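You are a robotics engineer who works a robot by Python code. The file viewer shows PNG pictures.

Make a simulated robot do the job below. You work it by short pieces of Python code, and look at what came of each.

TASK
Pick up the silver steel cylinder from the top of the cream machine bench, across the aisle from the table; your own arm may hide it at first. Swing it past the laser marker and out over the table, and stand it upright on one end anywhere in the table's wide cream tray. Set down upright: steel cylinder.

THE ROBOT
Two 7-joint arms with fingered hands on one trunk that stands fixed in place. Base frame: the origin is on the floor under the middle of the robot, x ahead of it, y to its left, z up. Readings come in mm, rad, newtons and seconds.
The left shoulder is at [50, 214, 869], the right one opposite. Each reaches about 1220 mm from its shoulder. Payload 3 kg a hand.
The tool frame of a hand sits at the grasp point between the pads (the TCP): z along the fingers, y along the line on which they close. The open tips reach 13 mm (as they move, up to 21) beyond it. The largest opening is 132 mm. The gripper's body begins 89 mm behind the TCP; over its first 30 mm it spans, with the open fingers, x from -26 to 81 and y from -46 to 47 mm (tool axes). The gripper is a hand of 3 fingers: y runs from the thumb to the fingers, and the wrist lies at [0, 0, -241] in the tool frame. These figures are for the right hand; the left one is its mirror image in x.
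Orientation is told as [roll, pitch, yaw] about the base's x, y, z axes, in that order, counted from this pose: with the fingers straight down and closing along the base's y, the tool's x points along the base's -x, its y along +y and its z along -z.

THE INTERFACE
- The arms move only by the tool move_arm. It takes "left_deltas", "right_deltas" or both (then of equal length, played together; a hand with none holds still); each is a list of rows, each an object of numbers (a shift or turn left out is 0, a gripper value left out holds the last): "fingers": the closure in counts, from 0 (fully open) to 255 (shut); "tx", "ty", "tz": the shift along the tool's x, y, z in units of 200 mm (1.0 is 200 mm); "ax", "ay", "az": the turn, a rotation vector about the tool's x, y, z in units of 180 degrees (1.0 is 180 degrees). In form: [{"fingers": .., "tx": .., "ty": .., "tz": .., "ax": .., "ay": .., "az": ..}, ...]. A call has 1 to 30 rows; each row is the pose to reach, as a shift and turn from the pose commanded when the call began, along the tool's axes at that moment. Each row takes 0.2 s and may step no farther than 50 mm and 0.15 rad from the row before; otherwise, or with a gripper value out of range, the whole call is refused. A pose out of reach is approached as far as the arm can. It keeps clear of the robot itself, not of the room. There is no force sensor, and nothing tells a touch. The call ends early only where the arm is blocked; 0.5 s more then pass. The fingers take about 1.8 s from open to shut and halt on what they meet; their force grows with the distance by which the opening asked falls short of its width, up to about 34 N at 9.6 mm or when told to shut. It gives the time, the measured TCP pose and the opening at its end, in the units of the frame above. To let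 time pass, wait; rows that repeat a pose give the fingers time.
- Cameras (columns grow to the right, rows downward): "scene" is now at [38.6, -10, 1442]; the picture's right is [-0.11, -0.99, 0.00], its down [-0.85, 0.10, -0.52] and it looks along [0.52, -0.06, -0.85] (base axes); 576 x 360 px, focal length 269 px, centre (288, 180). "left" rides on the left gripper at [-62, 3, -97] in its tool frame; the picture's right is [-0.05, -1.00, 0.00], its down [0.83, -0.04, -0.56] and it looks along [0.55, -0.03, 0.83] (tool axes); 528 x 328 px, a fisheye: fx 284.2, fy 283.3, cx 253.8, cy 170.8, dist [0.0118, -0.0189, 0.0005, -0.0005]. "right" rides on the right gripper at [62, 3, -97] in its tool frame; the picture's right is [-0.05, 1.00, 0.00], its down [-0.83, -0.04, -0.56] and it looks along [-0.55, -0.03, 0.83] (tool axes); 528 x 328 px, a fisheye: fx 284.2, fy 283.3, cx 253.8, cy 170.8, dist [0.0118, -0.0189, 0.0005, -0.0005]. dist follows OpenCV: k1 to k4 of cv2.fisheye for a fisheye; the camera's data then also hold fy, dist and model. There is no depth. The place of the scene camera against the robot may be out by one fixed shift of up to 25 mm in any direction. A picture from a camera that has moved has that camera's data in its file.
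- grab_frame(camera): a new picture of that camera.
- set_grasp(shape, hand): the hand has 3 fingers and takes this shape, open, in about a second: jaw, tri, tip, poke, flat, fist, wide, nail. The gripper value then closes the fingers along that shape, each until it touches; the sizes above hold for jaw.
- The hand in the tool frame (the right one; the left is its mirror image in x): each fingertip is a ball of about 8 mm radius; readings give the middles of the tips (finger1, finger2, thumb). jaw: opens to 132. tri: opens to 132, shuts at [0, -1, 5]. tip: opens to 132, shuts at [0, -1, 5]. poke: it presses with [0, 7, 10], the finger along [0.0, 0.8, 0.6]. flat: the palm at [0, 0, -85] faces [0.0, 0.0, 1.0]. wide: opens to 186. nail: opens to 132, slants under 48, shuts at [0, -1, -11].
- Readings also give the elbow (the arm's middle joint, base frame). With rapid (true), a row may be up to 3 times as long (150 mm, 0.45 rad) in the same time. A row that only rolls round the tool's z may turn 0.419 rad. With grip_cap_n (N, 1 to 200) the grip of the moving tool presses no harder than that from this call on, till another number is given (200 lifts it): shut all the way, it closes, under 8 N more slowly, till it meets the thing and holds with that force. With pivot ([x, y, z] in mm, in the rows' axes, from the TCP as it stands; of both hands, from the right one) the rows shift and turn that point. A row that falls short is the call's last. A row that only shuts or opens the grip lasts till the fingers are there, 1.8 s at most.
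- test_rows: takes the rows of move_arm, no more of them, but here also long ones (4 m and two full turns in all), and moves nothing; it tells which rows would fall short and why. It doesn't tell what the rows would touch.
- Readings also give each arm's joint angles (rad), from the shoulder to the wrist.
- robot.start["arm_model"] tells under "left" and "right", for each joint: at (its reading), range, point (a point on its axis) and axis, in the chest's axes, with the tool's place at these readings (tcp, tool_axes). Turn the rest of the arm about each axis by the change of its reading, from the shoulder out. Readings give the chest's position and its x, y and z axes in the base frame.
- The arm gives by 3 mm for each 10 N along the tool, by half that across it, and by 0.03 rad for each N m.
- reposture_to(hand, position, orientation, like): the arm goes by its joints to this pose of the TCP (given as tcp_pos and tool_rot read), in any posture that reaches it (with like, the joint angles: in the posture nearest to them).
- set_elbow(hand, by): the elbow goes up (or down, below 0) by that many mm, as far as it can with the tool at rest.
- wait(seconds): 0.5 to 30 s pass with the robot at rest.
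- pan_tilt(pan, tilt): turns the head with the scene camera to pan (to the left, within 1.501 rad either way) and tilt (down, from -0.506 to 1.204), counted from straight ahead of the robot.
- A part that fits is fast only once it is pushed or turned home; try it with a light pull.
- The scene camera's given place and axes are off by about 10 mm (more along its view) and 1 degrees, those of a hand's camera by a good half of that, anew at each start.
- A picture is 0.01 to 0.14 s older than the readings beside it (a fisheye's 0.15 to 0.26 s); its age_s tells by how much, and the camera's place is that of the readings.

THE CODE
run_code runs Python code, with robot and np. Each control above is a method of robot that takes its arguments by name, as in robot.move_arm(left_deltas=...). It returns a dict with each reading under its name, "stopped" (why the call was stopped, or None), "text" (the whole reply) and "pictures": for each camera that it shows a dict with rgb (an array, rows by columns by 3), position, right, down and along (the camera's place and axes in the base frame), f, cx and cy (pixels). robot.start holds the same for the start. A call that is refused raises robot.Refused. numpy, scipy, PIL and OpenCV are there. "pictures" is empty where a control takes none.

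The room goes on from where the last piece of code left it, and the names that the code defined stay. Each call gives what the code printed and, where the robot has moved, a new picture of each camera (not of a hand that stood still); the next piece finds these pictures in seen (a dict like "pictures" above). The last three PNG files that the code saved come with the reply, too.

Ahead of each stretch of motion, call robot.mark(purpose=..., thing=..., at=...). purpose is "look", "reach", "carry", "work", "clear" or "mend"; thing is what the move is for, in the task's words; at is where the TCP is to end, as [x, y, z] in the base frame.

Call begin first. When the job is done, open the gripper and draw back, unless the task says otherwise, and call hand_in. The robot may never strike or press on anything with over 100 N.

Request:
begin()

```text
The code runs in /workdir/runs/start0.
time_s: 0.0
left_tcp_pos: [322.9, 687.1, 935.6]
left_tool_rot: [0.001, 0.0, 0.0]
left_grip_width: 131.7
left_shape: jaw
left_fingertips: [[-12.0, 74.4, 5.0], [12.0, 73.8, 5.2], [0.1, -75.2, 4.1]]
left_joint angles: [1.07, 0.157, -0.021, 0.396, 0.042, 0.363, 0.499]
left_elbow: [225.2, 510.9, 1368.2]
right_tcp_pos: [660.3, -190.2, 884.0]
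right_tool_rot: [-0.001, 0.0, 0.033]
right_grip_width: 131.8
right_shape: jaw
right_fingertips: [[12.0, 73.8, 5.3], [-11.9, 74.3, 5.0], [-1.0, -75.7, 3.6]]
right_joint angles: [-0.127, 0.227, 0.082, 0.337, -0.141, 0.368, -1.518]
right_elbow: [457.8, -206.6, 1315.1]
chest position: [0.8, -0.7, 953.3]
chest axes: [[1.0, 0.0, 0.0], [0.0, 1.0, 0.0], [0.0, 0.0, 1.0]]
head pan, tilt: [-0.113, 1.023]
at 0 s; pictures: scene, right, left
```

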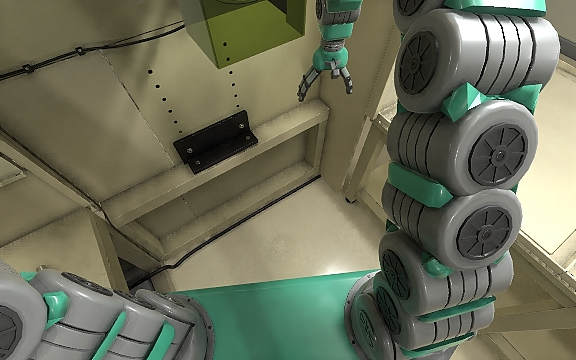

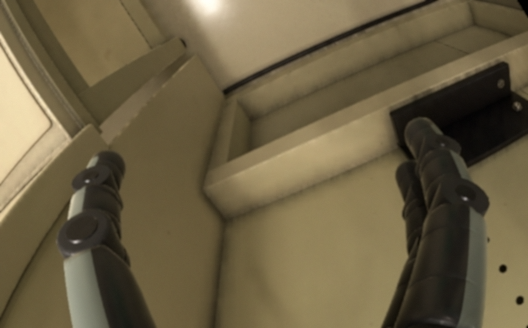

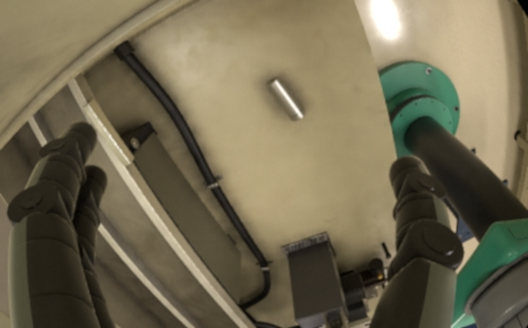

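```python
import json
s=robot.start
for k,v in s.items():
    if k=='pictures':
        for c,p in v.items():
            print(c,{kk:(vv if kk!='rgb' else vv.shape) for kk,vv in p.items()})
    else: print(k,v)
from PIL import Image
for c,p in s['pictures'].items():
    Image.fromarray(p['rgb']).resize((p['rgb'].shape[1]*2,p['rgb'].shape[0]*2),Image.LANCZOS).save(f'{c}0.png')
print([m for m in dir(robot) if not m.startswith('_')])
```

```text
stopped None
text time_s: 0.0
left_tcp_pos: [322.9, 687.1, 935.6]
left_tool_rot: [0.001, 0.0, 0.0]
left_grip_width: 131.7
left_shape: jaw
left_fingertips: [[-12.0, 74.4, 5.0], [12.0, 73.8, 5.2], [0.1, -75.2, 4.1]]
left_joint angles: [1.07, 0.157, -0.021, 0.396, 0.042, 0.363, 0.499]
left_elbow: [225.2, 510.9, 1368.2]
right_tcp_pos: [660.3, -190.2, 884.0]
right_tool_rot: [-0.001, 0.0, 0.033]
right_grip_width: 131.8
right_shape: jaw
right_fingertips: [[12.0, 73.8, 5.3], [-11.9, 74.3, 5.0], [-1.0, -75.7, 3.6]]
right_joint angles: [-0.127, 0.227, 0.082, 0.337, -0.141, 0.368, -1.518]
right_elbow: [457.8, -206.6, 1315.1]
chest position: [0.8, -0.7, 953.3]
chest axes: [[1.0, 0.0, 0.0], [0.0, 1.0, 0.0], [0.0, 0.0, 1.0]]
head pan, tilt: [-0.113, 1.023]
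time_s 0.0
left_tcp_pos [322.9, 687.1, 935.6]
left_tool_rot [0.001, 0.0, 0.0]
left_grip_width 131.7
left_shape jaw
left_fingertips [[-12.0, 74.4, 5.0], [12.0, 73.8, 5.2], [0.1, -75.2, 4.1]]
left_joint angles [1.07, 0.157, -0.021, 0.396, 0.042, 0.363, 0.499]
left_elbow [225.2, 510.9, 1368.2]
right_tcp_pos [660.3, -190.2, 884.0]
right_tool_rot [-0.001, 0.0, 0.033]
right_grip_width 131.8
right_shape jaw
right_fingertips [[12.0, 73.8, 5.3], [-11.9, 74.3, 5.0], [-1.0, -75.7, 3.6]]
right_joint angles [-0.127, 0.227, 0.082, 0.337, -0.141, 0.368, -1.518]
right_elbow [457.8, -206.6, 1315.1]
chest position [0.8, -0.7, 953.3]
chest axes [[1.0, 0.0, 0.0], [0.0, 1.0, 0.0], [0.0, 0.0, 1.0]]
head pan, tilt [-0.113, 1.023]
scene {'position': array([  38.6,  -10. , 1442. ]), 'right': array([-0.1127, -0.9936,  0.    ]), 'down': array([-0.848 ,  0.0961, -0.5212]), 'along': array([ 0.5179, -0.0587, -0.8534]), 'f': 268.9, 'cx': 288.0, 'cy': 180.0, 'age_s': 0.035, 'rgb': (360, 576, 3)}
right {'position': array([ 598.7, -190.1,  981.3]), 'right': array([1.980e-02, 9.999e-01, 1.000e-04]), 'down': array([ 0.8316, -0.0165,  0.5552]), 'along': array([ 0.5551, -0.0108, -0.8317]), 'f': 284.2, 'cx': 253.8, 'cy': 170.8, 'fy': 283.3, 'dist': array([ 0.0118, -0.0189,  0.0005, -0.0005]), 'model': 'fisheye', 'age_s': 0.204, 'rgb': (328, 528, 3)}
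left {'position': array([ 383.6,  690.8, 1031.2]), 'right': array([ 5.330e-02, -9.986e-01,  4.000e-04]), 'down': array([-0.8308, -0.0441,  0.5547]), 'along': array([-0.554 , -0.0299, -0.8321]), 'f': 284.2, 'cx': 253.8, 'cy': 170.8, 'fy': 283.3, 'dist': array([ 0.0118, -0.0189,  0.0005, -0.0005]), 'model': 'fisheye', 'age_s': 0.231, 'rgb': (328, 528, 3)}
arm_model {'left': {'at': [1.07024, 0.15656, -0.02112, 0.39636, 0.04241, 0.36233, 0.49986], 'range': [[-2.46091, 2.46091], [-0.41888, 0.64577], [-0.62832, 0.62832], [-0.29671, 0.64577], [-2.86234, 2.86234], [-0.68068, 0.68068], [-3.00197, 3.00197]], 'point': [[50.0, 213.8, -85.0], [66.9, 244.6, 146.9], [101.2, 304.0, 282.0], [224.6, 509.6, 414.8], [256.7, 568.4, 379.5], [321.4, 686.8, 221.5], [321.4, 686.8, 161.5]], 'axis': [[0.0, 0.0, 1.0], [-2.6318, 1.4399, 0.0], [-0.856, -1.5646, 0.9052], [-3.4694, 1.9851, 0.1501], [-0.4242, -0.7767, 0.4656], [-2.6328, 1.4382, 0.0002], [0.0003, 0.0004, 1.0]], 'slides': [False, False, False, False, False, False, False], 'tcp': [321.3, 686.7, -19.9], 'tool_axes': [[-1.0, 0.0001, 0.0003], [0.0001, 1.0, -0.0004], [-0.0003, -0.0004, -1.0]]}, 'right': {'at': [-0.12758, 0.22742, 0.08186, 0.33755, -0.14207, 0.36879, -1.51791], 'range': [[-2.46091, 2.46091], [-0.41888, 0.64577], [-0.62832, 0.62832], [-0.29671, 0.64577], [-2.86234, 2.86234], [-0.68068, 0.68068], [-3.00197, 3.00197]], 'point': [[50.0, -213.7, -85.0], [100.0, -207.3, 141.9], [195.4, -201.3, 259.3], [457.8, -208.2, 361.8], [525.3, -202.2, 327.9], [661.5, -190.2, 171.8], [661.5, -190.2, 111.8]], 'axis': [[0.0, 0.0, -1.0], [-0.3819, 2.9756, 0.0], [1.5396, 0.1976, -1.2611], [-0.0945, 3.9667, 0.5063], [0.8906, 0.0784, -0.448], [-0.263, 2.9884, 0.0], [-0.0001, 0.0, -1.0]], 'slides': [False, False, False, False, False, False, False], 'tcp':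 [661.5, -190.3, -69.5], 'tool_axes': [[-0.9994, -0.035, 0.0001], [-0.035, 0.9994, 0.0], [-0.0001, 0.0, -1.0]]}}
['Refused', 'start']
at 0 s; pictures: scene0.png, right0.png, left0.png
```

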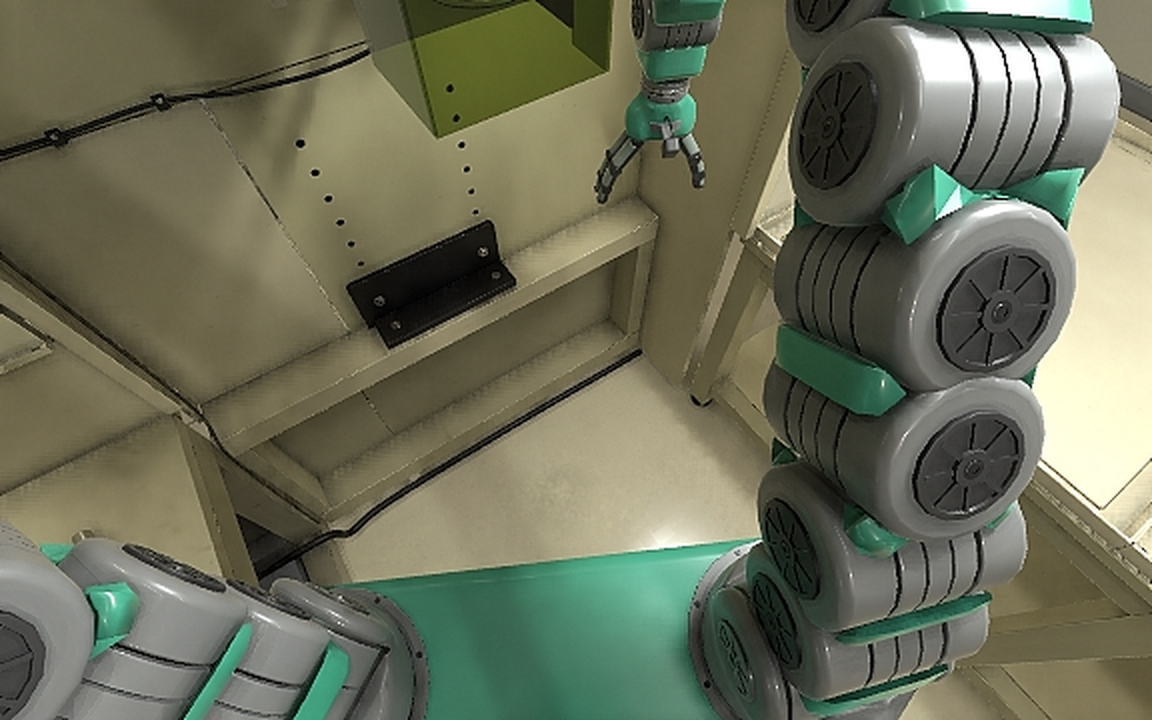

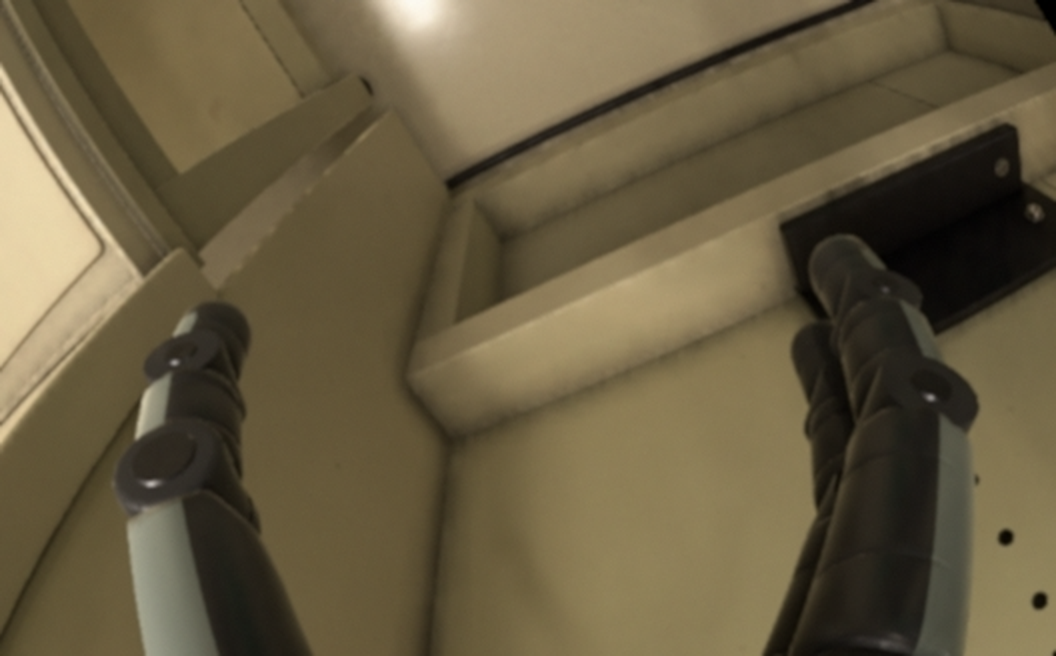

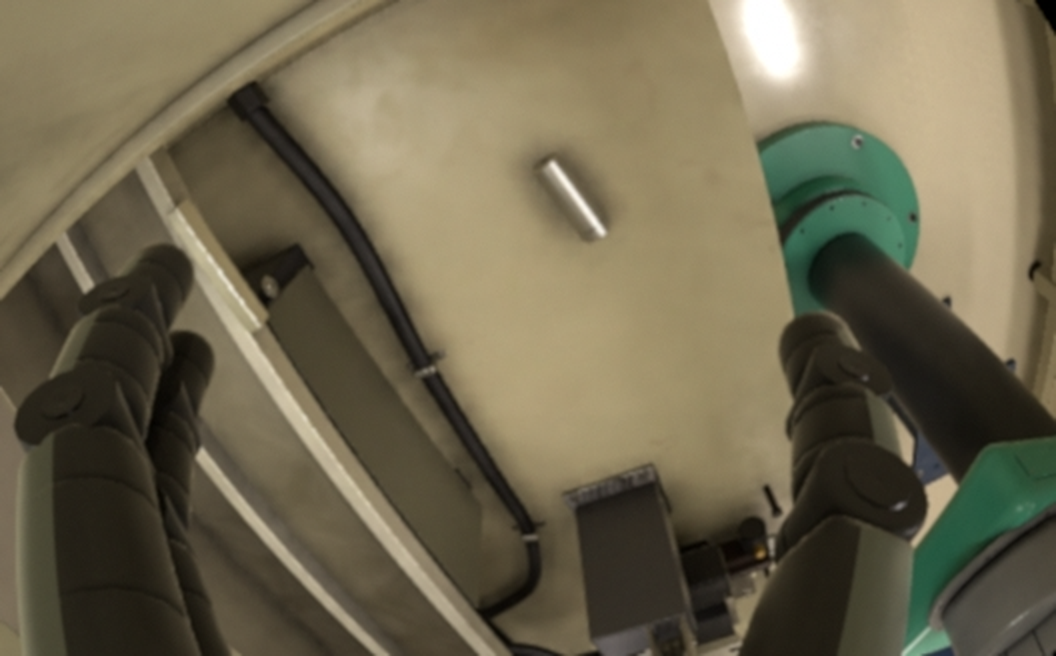

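```python
def save(p,name,k=2):
    Image.fromarray(p['rgb']).resize((p['rgb'].shape[1]*k,p['rgb'].shape[0]*k),Image.LANCZOS).save(name)
def info(p): return {kk:(np.round(vv,4).tolist() if isinstance(vv,np.ndarray) else vv) for kk,vv in p.items() if kk!='rgb'}
P={}
P['s0']=s['pictures']['scene'];P['l0']=s['pictures']['left'];P['r0']=s['pictures']['right']
robot.mark(purpose="look",thing="steel cylinder on the machine bench",at=[322.9,687.1,935.6])
r=robot.pan_tilt(pan=1.1,tilt=0.85)
print(r['text'])
P['sL']=r['pictures']['scene'] if 'scene' in r['pictures'] else robot.grab_frame(camera='scene')['pictures']['scene']
print(info(P['sL'])); save(P['sL'],'sL.png')
```

```text
time_s: 1.8
left_tcp_pos: [322.9, 687.0, 935.5]
left_tool_rot: [0.001, 0.0, 0.0]
left_grip_width: 131.7
left_shape: jaw
left_fingertips: [[-12.0, 74.4, 5.0], [12.0, 73.8, 5.2], [0.1, -75.2, 4.1]]
left_joint angles: [1.07, 0.157, -0.021, 0.396, 0.042, 0.363, 0.499]
left_elbow: [225.2, 510.9, 1368.2]
right_tcp_pos: [660.3, -190.1, 884.0]
right_tool_rot: [-0.001, 0.0, 0.033]
right_grip_width: 131.8
right_shape: jaw
right_fingertips: [[12.0, 73.8, 5.3], [-11.9, 74.3, 5.0], [-1.0, -75.7, 3.6]]
right_joint angles: [-0.127, 0.227, 0.082, 0.337, -0.141, 0.368, -1.518]
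right_elbow: [457.8, -206.6, 1315.1]
chest position: [0.8, -0.7, 953.3]
chest axes: [[1.0, 0.0, 0.0], [0.0, 1.0, 0.0], [0.0, 0.0, 1.0]]
head pan, tilt: [1.1, 0.85]
{'position': [-2.4, 93.3, 1458.8], 'right': [0.8909, -0.4542, 0.0], 'down': [-0.341, -0.6689, -0.6605], 'along': [0.3001, 0.5885, -0.7508], 'f': 268.9, 'cx': 288.0, 'cy': 180.0, 'age_s': 0.043}
at 2 s; pictures: scene, sL.png
```

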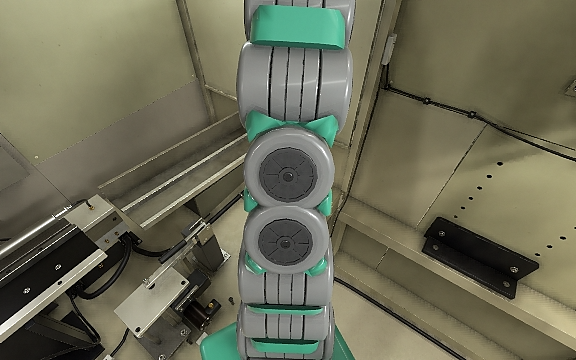

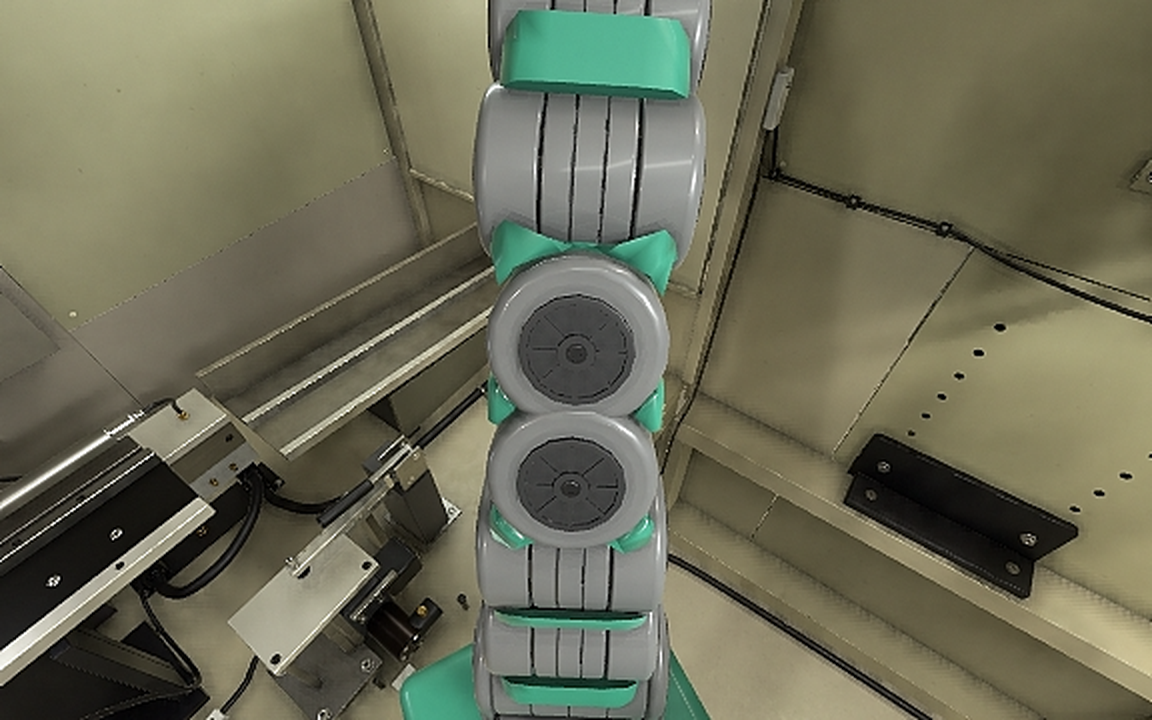

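```python
robot.mark(purpose="look",thing="the table's wide cream tray",at=[322.9,687.1,935.6])
r=robot.pan_tilt(pan=-1.2,tilt=0.8)
P['sR']=r['pictures']['scene'] if 'scene' in r['pictures'] else robot.grab_frame(camera='scene')['pictures']['scene']
print(info(P['sR'])); save(P['sR'],'sR.png')
```

```text
{'position': [-10.5, -101.3, 1464.3], 'right': [-0.9316, -0.3635, 0.0], 'down': [-0.2602, 0.6668, -0.6984], 'along': [0.2539, -0.6506, -0.7157], 'f': 268.9, 'cx': 288.0, 'cy': 180.0, 'age_s': 0.037}
at 4 s; pictures: scene, sR.png
```

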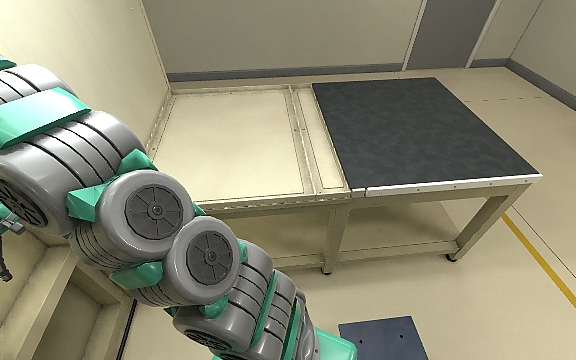

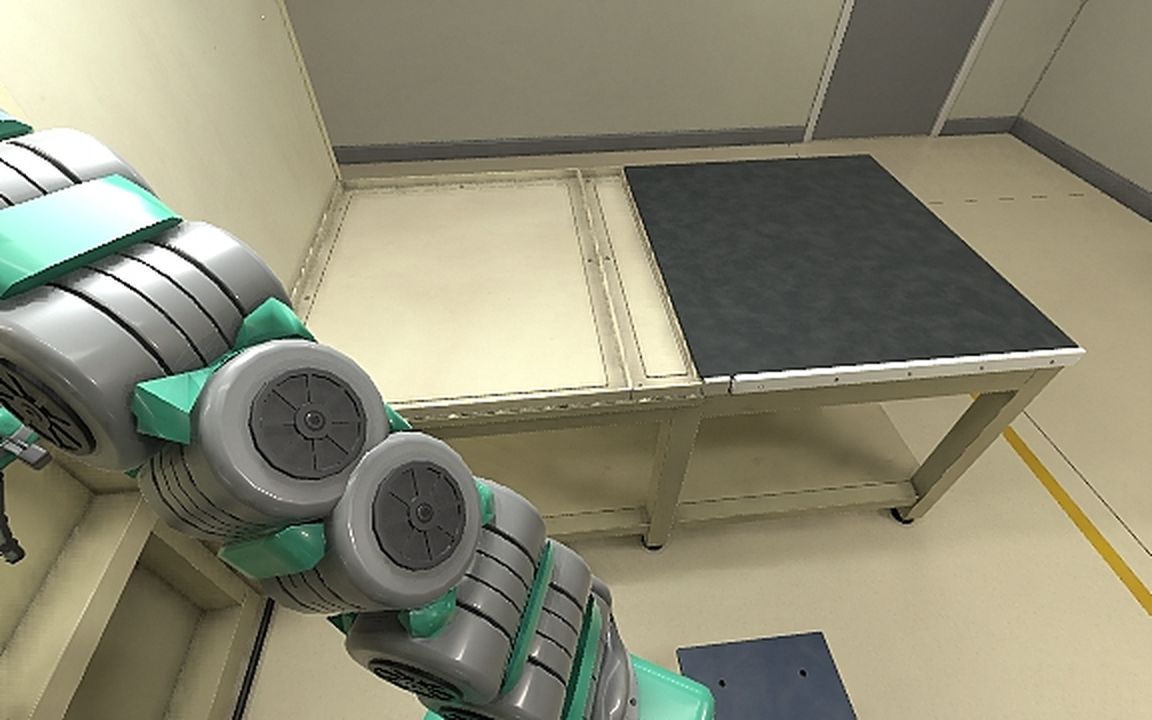

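```python
robot.mark(purpose="look",thing="laser marker",at=[322.9,687.1,935.6])
r=robot.pan_tilt(pan=0.1,tilt=0.35)
P['sF']=r['pictures']['scene'] if 'scene' in r['pictures'] else robot.grab_frame(camera='scene')['pictures']['scene']
print(info(P['sF'])); save(P['sF'],'sF.png')
```

```text
{'position': [80.1, 13.1, 1518.5], 'right': [0.1002, -0.995, 0.0], 'down': [-0.3436, -0.0346, -0.9385], 'along': [0.9338, 0.0941, -0.3453], 'f': 268.9, 'cx': 288.0, 'cy': 180.0, 'age_s': 0.038}
at 6 s; pictures: scene, sF.png
```

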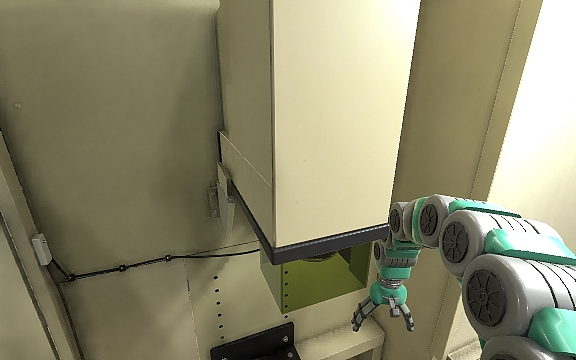

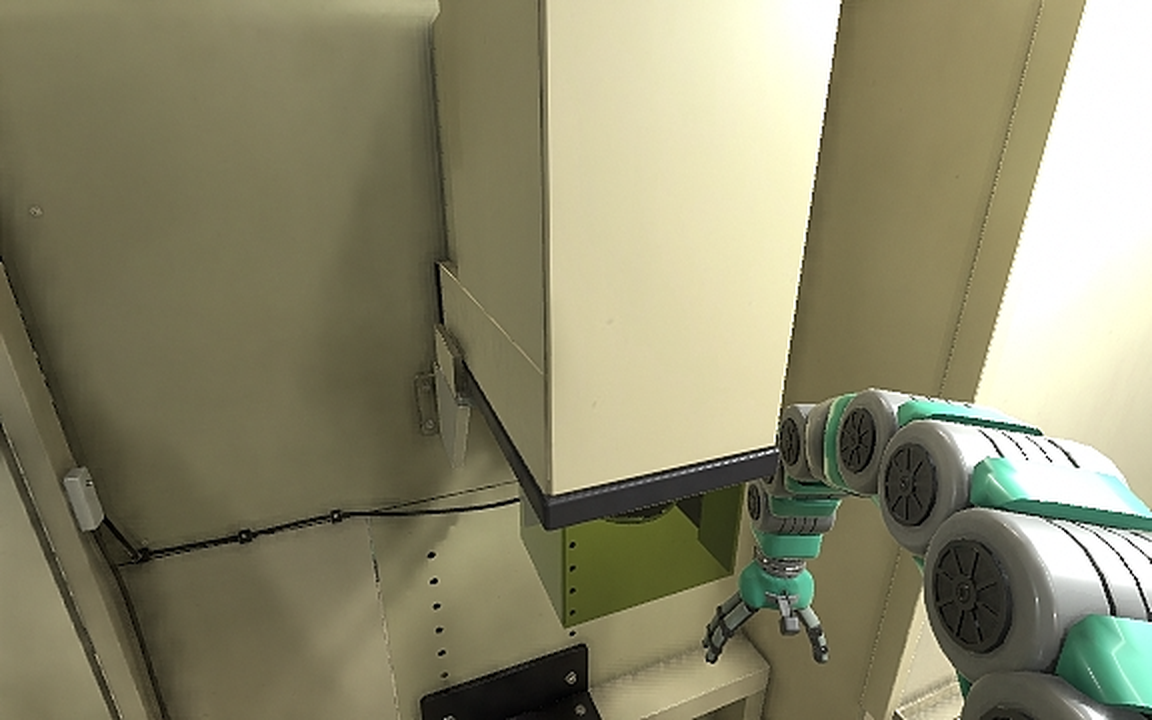

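```python
import cv2
def ray(p,u,v):
    if p.get('model')=='fisheye':
        K=np.array([[p['f'],0,p['cx']],[0,p['fy'],p['cy']],[0,0,1]])
        x=(u-p['cx'])/p['f']; y=(v-p['cy'])/p['fy']; rd=np.hypot(x,y); th=rd
        k=p['dist']
        for _ in range(20):
            th=rd/(1+k[0]*th**2+k[1]*th**4+k[2]*th**6+k[3]*th**8)
        d=np.array([x/rd*np.sin(th),y/rd*np.sin(th),np.cos(th)]) if rd>1e-9 else np.array([0,0,1.])
    else:
        d=np.array([(u-p['cx'])/p['f'],(v-p['cy'])/p['f'],1.])
    w=d[0]*p['right']+d[1]*p['down']+d[2]*p['along']
    return np.array(p['position'],float),w/np.linalg.norm(w)
def proj(p,X):
    d=np.array(X,float)-p['position']; c=np.array([d@p['right'],d@p['down'],d@p['along']])
    if p.get('model')=='fisheye':
        r=np.hypot(c[0],c[1]); th=np.arctan2(r,c[2]); k=p['dist']
        rd=th*(1+k[0]*th**2+k[1]*th**4+k[2]*th**6+k[3]*th**8)
        return np.array([p['cx']+p['f']*rd*c[0]/r,p['cy']+p['fy']*rd*c[1]/r])
    return np.array([p['cx']+p['f']*c[0]/c[2],p['cy']+p['f']*c[1]/c[2]])
def tri(obs):
    A=np.zeros((3,3));b=np.zeros(3)
    for p,u,v in obs:
        o,d=ray(p,u,v);M=np.eye(3)-np.outer(d,d);A+=M;b+=M@o
    X=np.linalg.solve(A,b)
    return np.round(X,1),[np.round(proj(p,X)-[u,v],1).tolist() for p,u,v in obs]
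def onz(p,u,v,z):
    o,d=ray(p,u,v);return np.round(o+d*(z-o[2])/d[2],1)
def h(n,u,v,k=2): return (P[n],(u+.5)/k-.5,(v+.5)/k-.5)
print('shield FL',tri([h('sF',567,627),h('s0',438,138)]))
print('shield FR',tri([h('sF',734,573),h('s0',609,71)]))
print('bracket TR',tri([h('sF',585,645),h('s0',492,221),h('sL',1078,524)]))
print('bracket TL',tri([h('sF',422,697),h('s0',347,287),h('sL',878,433)]))
print('bracket screw R',tri([h('sF',571,678),h('s0',483,252),h('sL',1029,540)]))
print('bracket screw R low',tri([h('s0',496,275),h('sL',1013,569),h('r0',1001,166)]))
print('clip1',tri([h('sF',336,516),h('s0',160,101),h('sL',944,229)]))
print('clip2',tri([h('sF',244,536),h('s0',56,136),h('sL',852,202)]))
print('white box',tri([h('sF',83,497),h('sL',779,98)]))
print('foot',tri([h('s0',701,402),h('r0',366,85)]))
for n,a in [('legfoot mid',(652,547)),('foot right',(902,520))]:
    print(n,onz(*h('sR',*a),0))
for z in (650,700,750,800):
    print(z,[onz(*h('sR',*a),z).tolist() for a in [(1084,351),(870,155),(624,167),(700,380),(343,182),(400,405)]])
for z in (600,650,700,750,800):
    print(z,[onz(*h('l0',*a),z).tolist() for a in [(547,163),(597,235)]])
```

```text
shield FL (array([ 380.4,   50.2, 1199.1]), [[0.1, -0.0], [-0.2, 0.0]])
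shield FR (array([ 450.9,  -82. , 1197.7]), [[0.4, -0.1], [-0.4, 0.1]])
bracket TR (array([784.5,  64.9, 731.5]), [[1.2, 0.1], [-0.9, 0.4], [0.0, -0.6]])
bracket TL (array([658.6, 310.4, 729.7]), [[1.1, 1.7], [0.0, 0.2], [0.2, -2.1]])
bracket screw R (array([742.8,  84.6, 695. ]), [[1.3, 1.6], [-0.0, 0.6], [0.5, -2.8]])
bracket screw R low (array([635.9,  63.1, 752.2]), [[-1.9, 0.6], [4.1, -1.5], [-4.5, -7.4]])
clip1 (array([ 617.7,  370.7, 1095.9]), [[1.1, 1.0], [0.1, 1.1], [0.6, -2.3]])
clip2 (array([ 581.5,  470.6, 1086.2]), [[1.4, 0.8], [-0.0, 1.7], [0.8, -2.3]])
white box (array([ 487.2,  549.5, 1200.5]), [[1.5, 1.4], [-0.2, -1.8]])
foot (array([ 712.9, -440.9,   30.7]), [[-2.3, 0.1], [-3.9, -0.2]])
legfoot mid [  39.8 -820.4   -0. ]
foot right [ -624.8 -1168.9     0. ]
650 [[-729.0, -1265.3, 650.0], [-291.9, -2103.8, 650.0], [454.6, -1719.0, 650.0], [23.1, -881.4, 650.0], [1242.8, -1303.0, 650.0], [556.0, -602.6, 650.0]]
700 [[-684.9, -1193.8, 700.0], [-274.6, -1980.9, 700.0], [426.0, -1619.7, 700.0], [21.0, -833.5, 700.0], [1165.8, -1229.2, 700.0], [521.2, -571.8, 700.0]]
750 [[-640.8, -1122.3, 750.0], [-257.3, -1857.9, 750.0], [397.5, -1520.3, 750.0], [18.9, -785.6, 750.0], [1088.8, -1155.4, 750.0], [486.4, -541.0, 750.0]]
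800 [[-596.6, -1050.9, 800.0], [-240.0, -1734.9, 800.0], [368.9, -1421.0, 800.0], [16.9, -737.7, 800.0], [1011.9, -1081.6, 800.0], [451.6, -510.2, 800.0]]
600 [[265.2, 654.1, 600.0], [206.6, 607.8, 600.0]]
650 [[278.9, 658.4, 650.0], [227.2, 617.4, 650.0]]
700 [[292.6, 662.6, 700.0], [247.7, 627.1, 700.0]]
750 [[306.4, 666.9, 750.0], [268.2, 636.7, 750.0]]
800 [[320.1, 671.1, 800.0], [288.7, 646.3, 800.0]]
at 6 s; pictures: none, as the robot has not moved
```

```python
def crop(p,box,name,k=6,grid=10):
    from PIL import ImageDraw
    im=Image.fromarray(p['rgb']).crop(box); im=im.resize((im.width*k,im.height*k),Image.BICUBIC)
    d=ImageDraw.Draw(im)
    for x in range((box[0]//grid+1)*grid,box[2],grid):
        X=(x-box[0]+.5)*k; d.line([(X,0),(X,8)],fill=(255,0,0)); 
        if x%(2*grid)==0: d.text((X-8,9),str(x),fill=(255,0,0))
    for y in range((box[1]//grid+1)*grid,box[3],grid):
        Y=(y-box[1]+.5)*k; d.line([(0,Y),(8,Y)],fill=(255,0,0)); 
        if y%(2*grid)==0: d.text((10,Y-5),str(y),fill=(255,0,0))
    im.save(name)
crop(P['sL'],(110,170,270,360),'a.png',5)
crop(P['l0'],(220,190,420,328),'b.png',5)
crop(P['l0'],(250,65,325,135),'c.png',12,5)
print(tri([h('l0',771,499),h('sL',463,601)]))
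print(tri([h('l0',655,465),h('sL',460,513)]))
print(tri([h('l0',761,551),h('sL',422,612)]))
```

```text
(array([-36.3, 387. , 671.3]), [[1.7, -1.6], [-1.6, -0.7]])
(array([  2.9, 524.1, 655.3]), [[2.1, -2.1], [-1.6, -0.9]])
(array([-88.6, 388. , 701.3]), [[1.8, -1.7], [-1.8, -0.9]])
at 6 s; pictures: a.png, b.png, c.png
```

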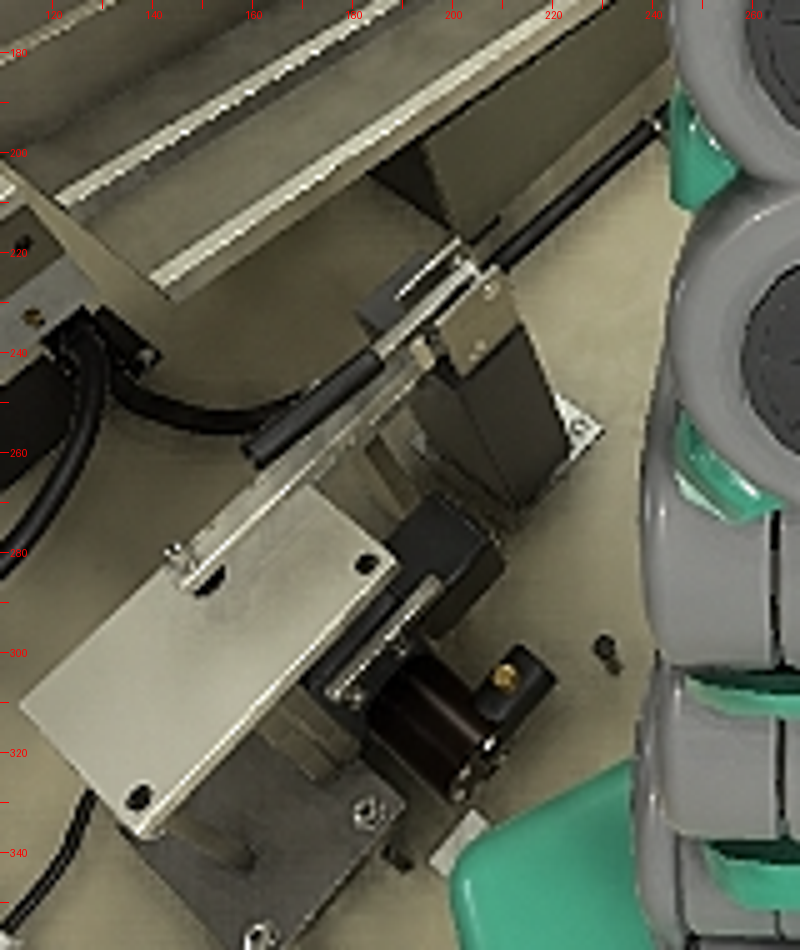

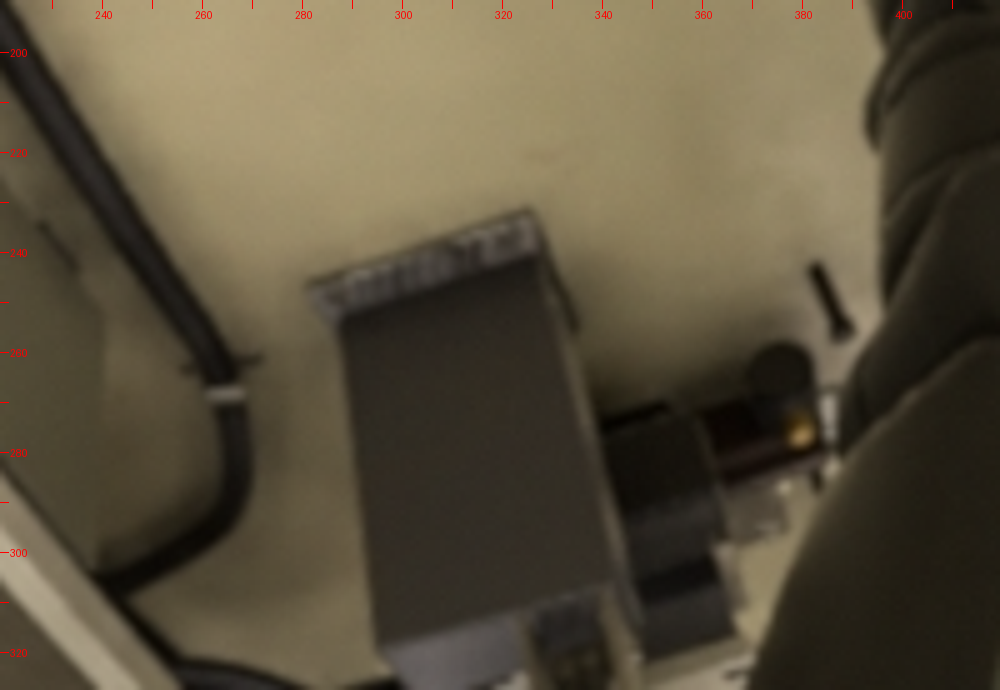

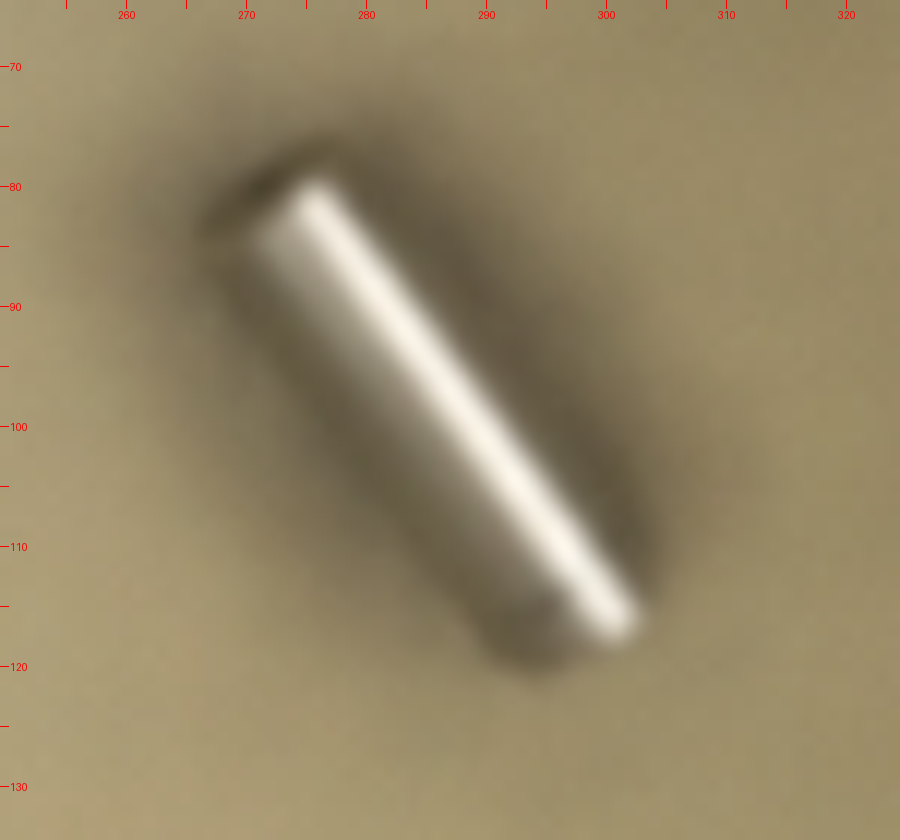

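```python
crop(P['s0'],(490,40,576,310),'a.png',4)
crop(P['sR'],(130,70,390,230),'b.png',5)
print(tri([h('s0',1116,505),h('sR',608,386)]))
from scipy.spatial.transform import Rotation as Rot
R0=np.array([[-1,0,0],[0,1,0],[0,0,-1.]])
def Rm(rpy): return Rot.from_euler('xyz',rpy).as_matrix()@R0
def rpy_of(R): return Rot.from_matrix(R@R0.T).as_euler('xyz')
th=np.radians(27.2); A=np.array([np.cos(th),np.sin(th),0]); B=np.array([-np.sin(th),np.cos(th),0]); Z=np.array([0,0,1.])
def room(a,b,z): return a*A+b*B+z*Z
def toroom(X): X=np.array(X); return np.round([X@A,X@B,X[2]],0)
def row(p0,Ra,p,Rb,f=None):
    t=Ra.T@(np.array(p)-p0)/200; a=Rot.from_matrix(Ra.T@Rb).as_rotvec()/np.pi
    d=dict(tx=t[0],ty=t[1],tz=t[2],ax=a[0],ay=a[1],az=a[2])
    if f is not None: d['fingers']=f
    return {k:float(v) for k,v in d.items()}
def frame(z,x):
    z=np.array(z,float);z/=np.linalg.norm(z);x=np.array(x,float);x=x-z*(x@z);x/=np.linalg.norm(x);return np.c_[x,np.cross(z,x),z]
pL=np.array(s['left_tcp_pos']);RL=Rm(s['left_tool_rot'])
pR=np.array(s['right_tcp_pos']);RR=Rm(s['right_tool_rot'])
t=robot.test_rows(left_deltas=[row(pL,RL,[253,638,660],Rm([0,0,0.66]))])
print(t)
t=robot.test_rows(left_deltas=[row(pL,RL,room(140,-780,800),frame(-B,-Z))])
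print(t['text'])
```

```text
(array([ 147. , -640.6,  833.5]), [[0.0, 0.0], [-0.0, -0.0]])
{'stopped': None, 'text': 'every row is in reach\nleft fingertips at the last pose, as now bent (base frame): [[215.0, 703.0, 653.0], [196.0, 688.0, 653.0], [297.0, 578.0, 654.0]]', 'every row is in reach': '', 'left fingertips at the last pose, as now bent (base frame)': [[215.0, 703.0, 653.0], [196.0, 688.0, 653.0], [297.0, 578.0, 654.0]], 'pictures': {}}
left hand would fall short: row 1 (row 1: joint 4 at its end (1 is at the shoulder); short by 1015.0 mm and 1.396 rad; another posture of the arm reaches the last pose)
left fingertips at the last pose, as now bent (base frame): [[547.0, -601.0, 812.0], [547.0, -601.0, 788.0], [414.0, -668.0, 800.0]]
at 6 s; pictures: scene, a.png, b.png
```

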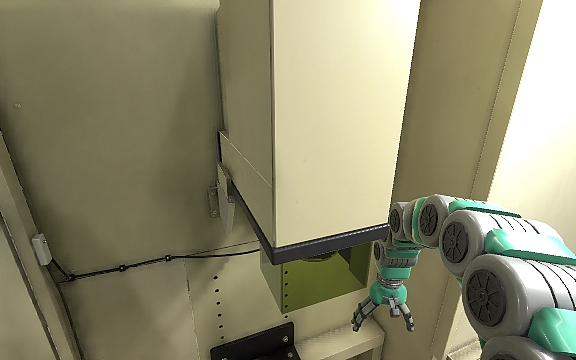

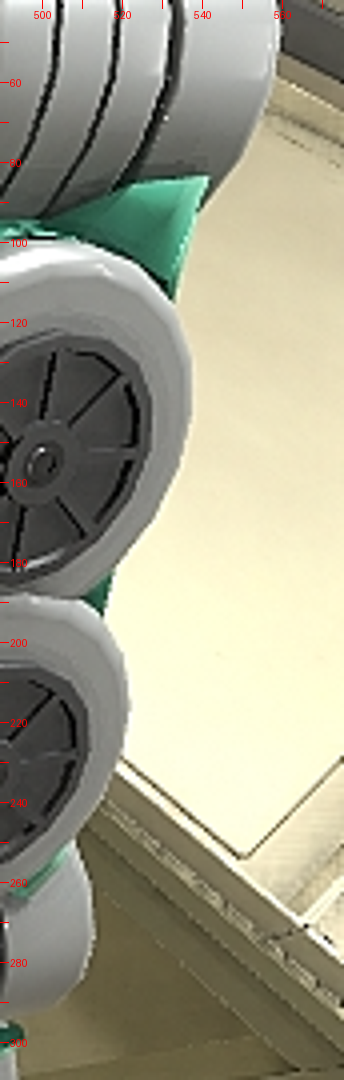

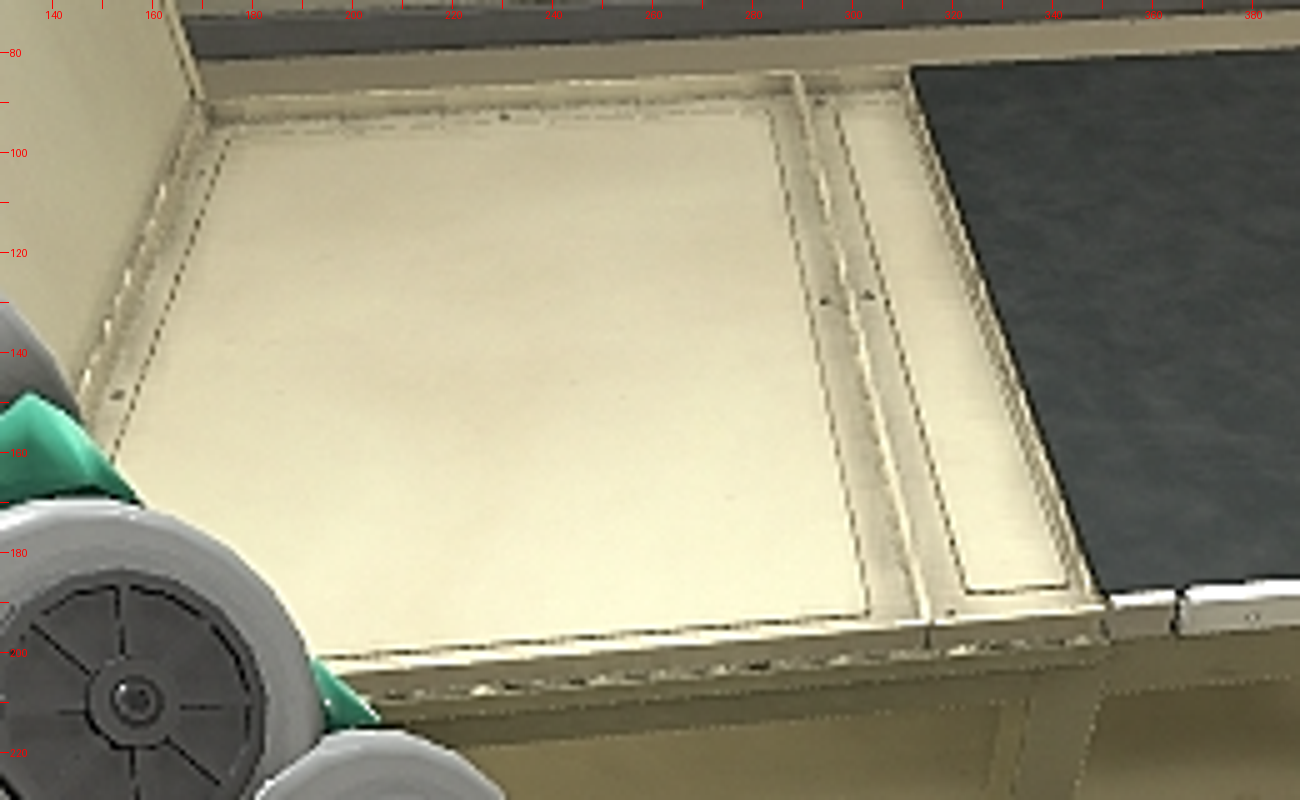

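```python
for nm,o in [('inner corner',[(P['s0'],550.5,254),(P['sR'],303.3,192.3)]),('rim corner',[(P['s0'],566,270.5),(P['sR'],315.3,193.7)]),('rim corner low',[(P['s0'],556,274),(P['sR'],315.5,199)])]:
    X,e=tri(o);print(nm,X,toroom(X),e)
for z in (700,750,800):
    print(z,'sR',[toroom(onz(P['sR'],*a,z)).tolist() for a in [(303.3,192.3),(200,200.5),(153,160),(175.5,97),(283,91.5)]])
    print(z,'r0',[toroom(onz(*h('r0',*a),z)).tolist() for a in [(103,246),(20,118),(10,358)]])
for b in (-780,-820,-860,-900):
  for a in (0,140,280):
    for pitch in (0,15,40):
        d=room(a-142,b-167,0);d/=np.linalg.norm(d);pp=np.radians(pitch)
        t=robot.test_rows(left_deltas=[row(pL,RL,room(a,b,790),frame(d*np.cos(pp)-Z*np.sin(pp),-Z))])
        print(a,b,pitch,t['text'].split('\n')[0][-110:])
```

```text
inner corner [ 162.2 -698.4  762.2] [-175. -695.  762.] [[0.7, -2.0], [0.9, 1.3]]
rim corner [ 117.1 -688.1  784.6] [-210. -666.  785.] [[0.7, -2.1], [0.9, 1.3]]
rim corner low [ 117.  -701.5  742. ] [-217. -677.  742.] [[0.7, -2.1], [0.9, 1.3]]
700 sR [[-183.0, -756.0, 700.0], [202.0, -755.0, 700.0], [431.0, -1005.0, 700.0], [436.0, -1548.0, 700.0], [-177.0, -1550.0, 700.0]]
700 r0 [[422.0, -725.0, 700.0], [314.0, -723.0, 700.0], [426.0, -908.0, 700.0]]
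750 sR [[-175.0, -712.0, 750.0], [185.0, -711.0, 750.0], [399.0, -945.0, 750.0], [404.0, -1453.0, 750.0], [-169.0, -1454.0, 750.0]]
750 r0 [[426.0, -675.0, 750.0], [337.0, -673.0, 750.0], [430.0, -825.0, 750.0]]
800 sR [[-167.0, -668.0, 800.0], [169.0, -668.0, 800.0], [367.0, -885.0, 800.0], [372.0, -1357.0, 800.0], [-161.0, -1358.0, 800.0]]
800 r0 [[431.0, -625.0, 800.0], [361.0, -623.0, 800.0], [433.0, -743.0, 800.0]]
0 -780 0 nd (1 is at the shoulder); short by 1085.0 mm and 1.484 rad; another posture of the arm reaches the last pose)
0 -780 15 nd (1 is at the shoulder); short by 1079.0 mm and 1.361 rad; another posture of the arm reaches the last pose)
0 -780 40 nd (1 is at the shoulder); short by 1065.0 mm and 1.134 rad; another posture of the arm reaches the last pose)
140 -780 0 nd (1 is at the shoulder); short by 1017.0 mm and 1.396 rad; another posture of the arm reaches the last pose)
140 -780 15 nd (1 is at the shoulder); short by 1008.0 mm and 1.239 rad; another posture of the arm reaches the last pose)
140 -780 40 end (1 is at the shoulder); short by 977.0 mm and 0.995 rad; another posture of the arm reaches the last pose)
280 -780 0 end (1 is at the shoulder); short by 955.0 mm and 1.326 rad; another posture of the arm reaches the last pose)
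280 -780 15 end (1 is at the shoulder); short by 937.0 mm and 1.152 rad; another posture of the arm reaches the last pose)
280 -780 40 end (1 is at the shoulder); short by 870.0 mm and 0.873 rad; another posture of the arm reaches the last pose)
0 -820 0 nd (1 is at the shoulder); short by 1117.0 mm and 1.501 rad; another posture of the arm reaches the last pose)
0 -820 15 nd (1 is at the shoulder); short by 1111.0 mm and 1.361 rad; another posture of the arm reaches the last pose)
0 -820 40 nd (1 is at the shoulder); short by 1094.0 mm and 1.134 rad; another posture of the arm reaches the last pose)
140 -820 0 nd (1 is at the shoulder); short by 1050.0 mm and 1.414 rad; another posture of the arm reaches the last pose)
140 -820 15 nd (1 is at the shoulder); short by 1039.0 mm and 1.257 rad; another posture of the arm reaches the last pose)
140 -820 40 nd (1 is at the shoulder); short by 1015.0 mm and 1.012 rad; another posture of the arm reaches the last pose)
280 -820 0 end (1 is at the shoulder); short by 986.0 mm and 1.326 rad; another posture of the arm reaches the last pose)
280 -820 15 end (1 is at the shoulder); short by 968.0 mm and 1.152 rad; another posture of the arm reaches the last pose)
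280 -820 40 end (1 is at the shoulder); short by 898.0 mm and 0.873 rad; another posture of the arm reaches the last pose)
0 -860 0 nd (1 is at the shoulder); short by 1150.0 mm and 1.501 rad; another posture of the arm reaches the last pose)
0 -860 15 nd (1 is at the shoulder); short by 1143.0 mm and 1.361 rad; another posture of the arm reaches the last pose)
0 -860 40 aches the last pose from here; it does with the tool turned by [-0.209, 0.052, -0.14] rad about the base axes)
140 -860 0 nd (1 is at the shoulder); short by 1083.0 mm and 1.414 rad; another posture of the arm reaches the last pose)
140 -860 15 nd (1 is at the shoulder); short by 1070.0 mm and 1.257 rad; another posture of the arm reaches the last pose)
140 -860 40 nd (1 is at the shoulder); short by 1043.0 mm and 1.012 rad; another posture of the arm reaches the last pose)
280 -860 0 nd (1 is at the shoulder); short by 1020.0 mm and 1.326 rad; another posture of the arm reaches the last pose)
280 -860 15 end (1 is at the shoulder); short by 997.0 mm and 1.152 rad; another posture of the arm reaches the last pose)
280 -860 40 aches the last pose from here; it does with the tool turned by [-0.087, -0.209, 0.14] rad about the base axes)
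0 -900 0 nd (1 is at the shoulder); short by 1182.0 mm and 1.518 rad; no clear posture reaches the last pose from here)
0 -900 15 nd (1 is at the shoulder); short by 1176.0 mm and 1.361 rad; no clear posture reaches the last pose from here)
0 -900 40 nd (1 is at the shoulder); short by 1158.0 mm and 1.152 rad; no clear posture reaches the last pose from here)
140 -900 0 aches the last pose from here; it does with the tool turned by [0.157, 0.087, -0.192] rad about the base axes)
140 -900 15 nd (1 is at the shoulder); short by 1104.0 mm and 1.257 rad; another posture of the arm reaches the last pose)
140 -900 40 eaches the last pose from here; it does with the tool turned by [-0.471, -0.244, 0.0] rad about the base axes)
280 -900 0 nd (1 is at the shoulder); short by 1051.0 mm and 1.326 rad; no clear posture reaches the last pose from here)
280 -900 15 nd (1 is at the shoulder); short by 1026.0 mm and 1.152 rad; no clear posture reaches the last pose from here)
280 -900 40 end (1 is at the shoulder); short by 911.0 mm and 0.838 rad; no clear posture reaches the last pose from here)
at 6 s; pictures: scene
```

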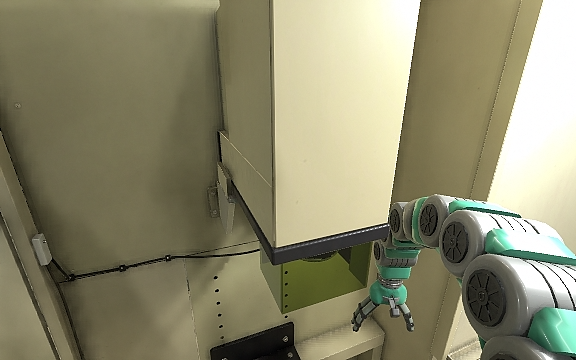

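```python
def Rx(a): return Rot.from_rotvec([a,0,0]).as_matrix()
def Ry(a): return Rot.from_rotvec([0,a,0]).as_matrix()
def Rz(a): return Rot.from_rotvec([0,0,a]).as_matrix()
def rx(a): c,s_=np.cos(a),np.sin(a);return np.array([[1,0,0],[0,c,-s_],[0,s_,c]])
def ry(a): c,s_=np.cos(a),np.sin(a);return np.array([[c,0,s_],[0,1,0],[-s_,0,c]])
def rz(a): c,s_=np.cos(a),np.sin(a);return np.array([[c,-s_,0],[s_,c,0],[0,0,1]])
LK=75.8
def fk(q,side):
    sg=1 if side=='left' else -1
    p=np.array([50.8,sg*213.8-0.7,953.3]);R=rz(sg*q[0]);pts=[p-85*Z,p.copy()]
    for i in range(3):
        R=R@ry(q[1]);p=p+R[:,2]*LK;pts.append(p)
    for i in range(2):
        R=R@rx(-sg*q[2]);p=p+R[:,2]*LK;pts.append(p)
    for i in range(4):
        R=R@ry(q[3]);p=p+R[:,2]*LK;pts.append(p)
    R=R@rz(-sg*q[4]);p=p+R[:,2]*64.9;pts.append(p)
    for i in range(3):
        R=R@ry(q[5]);p=p+R[:,2]*(LK if i<2 else 60);pts.append(p)
    R=R@rz(-q[6]*1+ (np.pi/2 if side=='left' else -np.pi/2)) if side=='left' else R@rz(q[6]+np.pi/2)
    p=p+R[:,2]*181.4
    return p,R,np.array(pts)
for sd in ('left','right'):
    m=s['arm_model'][sd];p,R,pts=fk(m['at'],sd)
    print(p-[0.8,-.7,953.3],m['tcp']);print(np.round(R.T,3),m['tool_axes']);print(np.round(pts-[0.8,-.7,953.3],1)[[3,5,9,10,13,14]]);print(m['point'])
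robot.mark(purpose="look",thing="laser marker",at=[322.9,687.1,935.6])
r=robot.pan_tilt(pan=0.65,tilt=0.45)
P['sF2']=r['pictures']['scene']
print(info(P['sF2'])); save(P['sF2'],'sF2.png')
```

```text
[321.16754762 686.57415074 -19.55779385] [321.3, 686.7, -19.9]
[[-1.  0.  0.]
 [ 0.  1. -0.]
 [-0. -0. -1.]] [[-1.0, 0.0001, 0.0003], [0.0001, 1.0, -0.0004], [-0.0003, -0.0004, -1.0]]
[[ 66.9 244.7 147. ]
 [101.2 304.1 282.2]
 [224.7 509.8 415. ]
 [256.8 568.6 379.7]
 [321.3 686.7 221.8]
 [321.2 686.6 161.8]]
[[50.0, 213.8, -85.0], [66.9, 244.6, 146.9], [101.2, 304.0, 282.0], [224.6, 509.6, 414.8], [256.7, 568.4, 379.5], [321.4, 686.8, 221.5], [321.4, 686.8, 161.5]]
[ 661.43788097 -190.39078526  -69.1410709 ] [661.5, -190.3, -69.5]
[[-0.999 -0.035 -0.   ]
 [-0.035  0.999 -0.   ]
 [ 0.    -0.    -1.   ]] [[-0.9994, -0.035, 0.0001], [-0.035, 0.9994, 0.0], [-0.0001, 0.0, -1.0]]
[[ 100.  -207.4  141.9]
 [ 195.4 -201.4  259.4]
 [ 458.  -208.2  362. ]
 [ 525.5 -202.3  328.1]
 [ 661.4 -190.4  172.3]
 [ 661.4 -190.4  112.3]]
[[50.0, -213.7, -85.0], [100.0, -207.3, 141.9], [195.4, -201.3, 259.3], [457.8, -208.2, 361.8], [525.3, -202.2, 327.9], [661.5, -190.2, 171.8], [661.5, -190.2, 111.8]]
Traceback (most recent call last):
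  File "code9", line 28, in <module>
    P['sF2']=r['pictures']['scene']
             ~~~~~~~~~~~~~^^^^^^^^^
KeyError: 'scene'
at 8 s; pictures: scene
```

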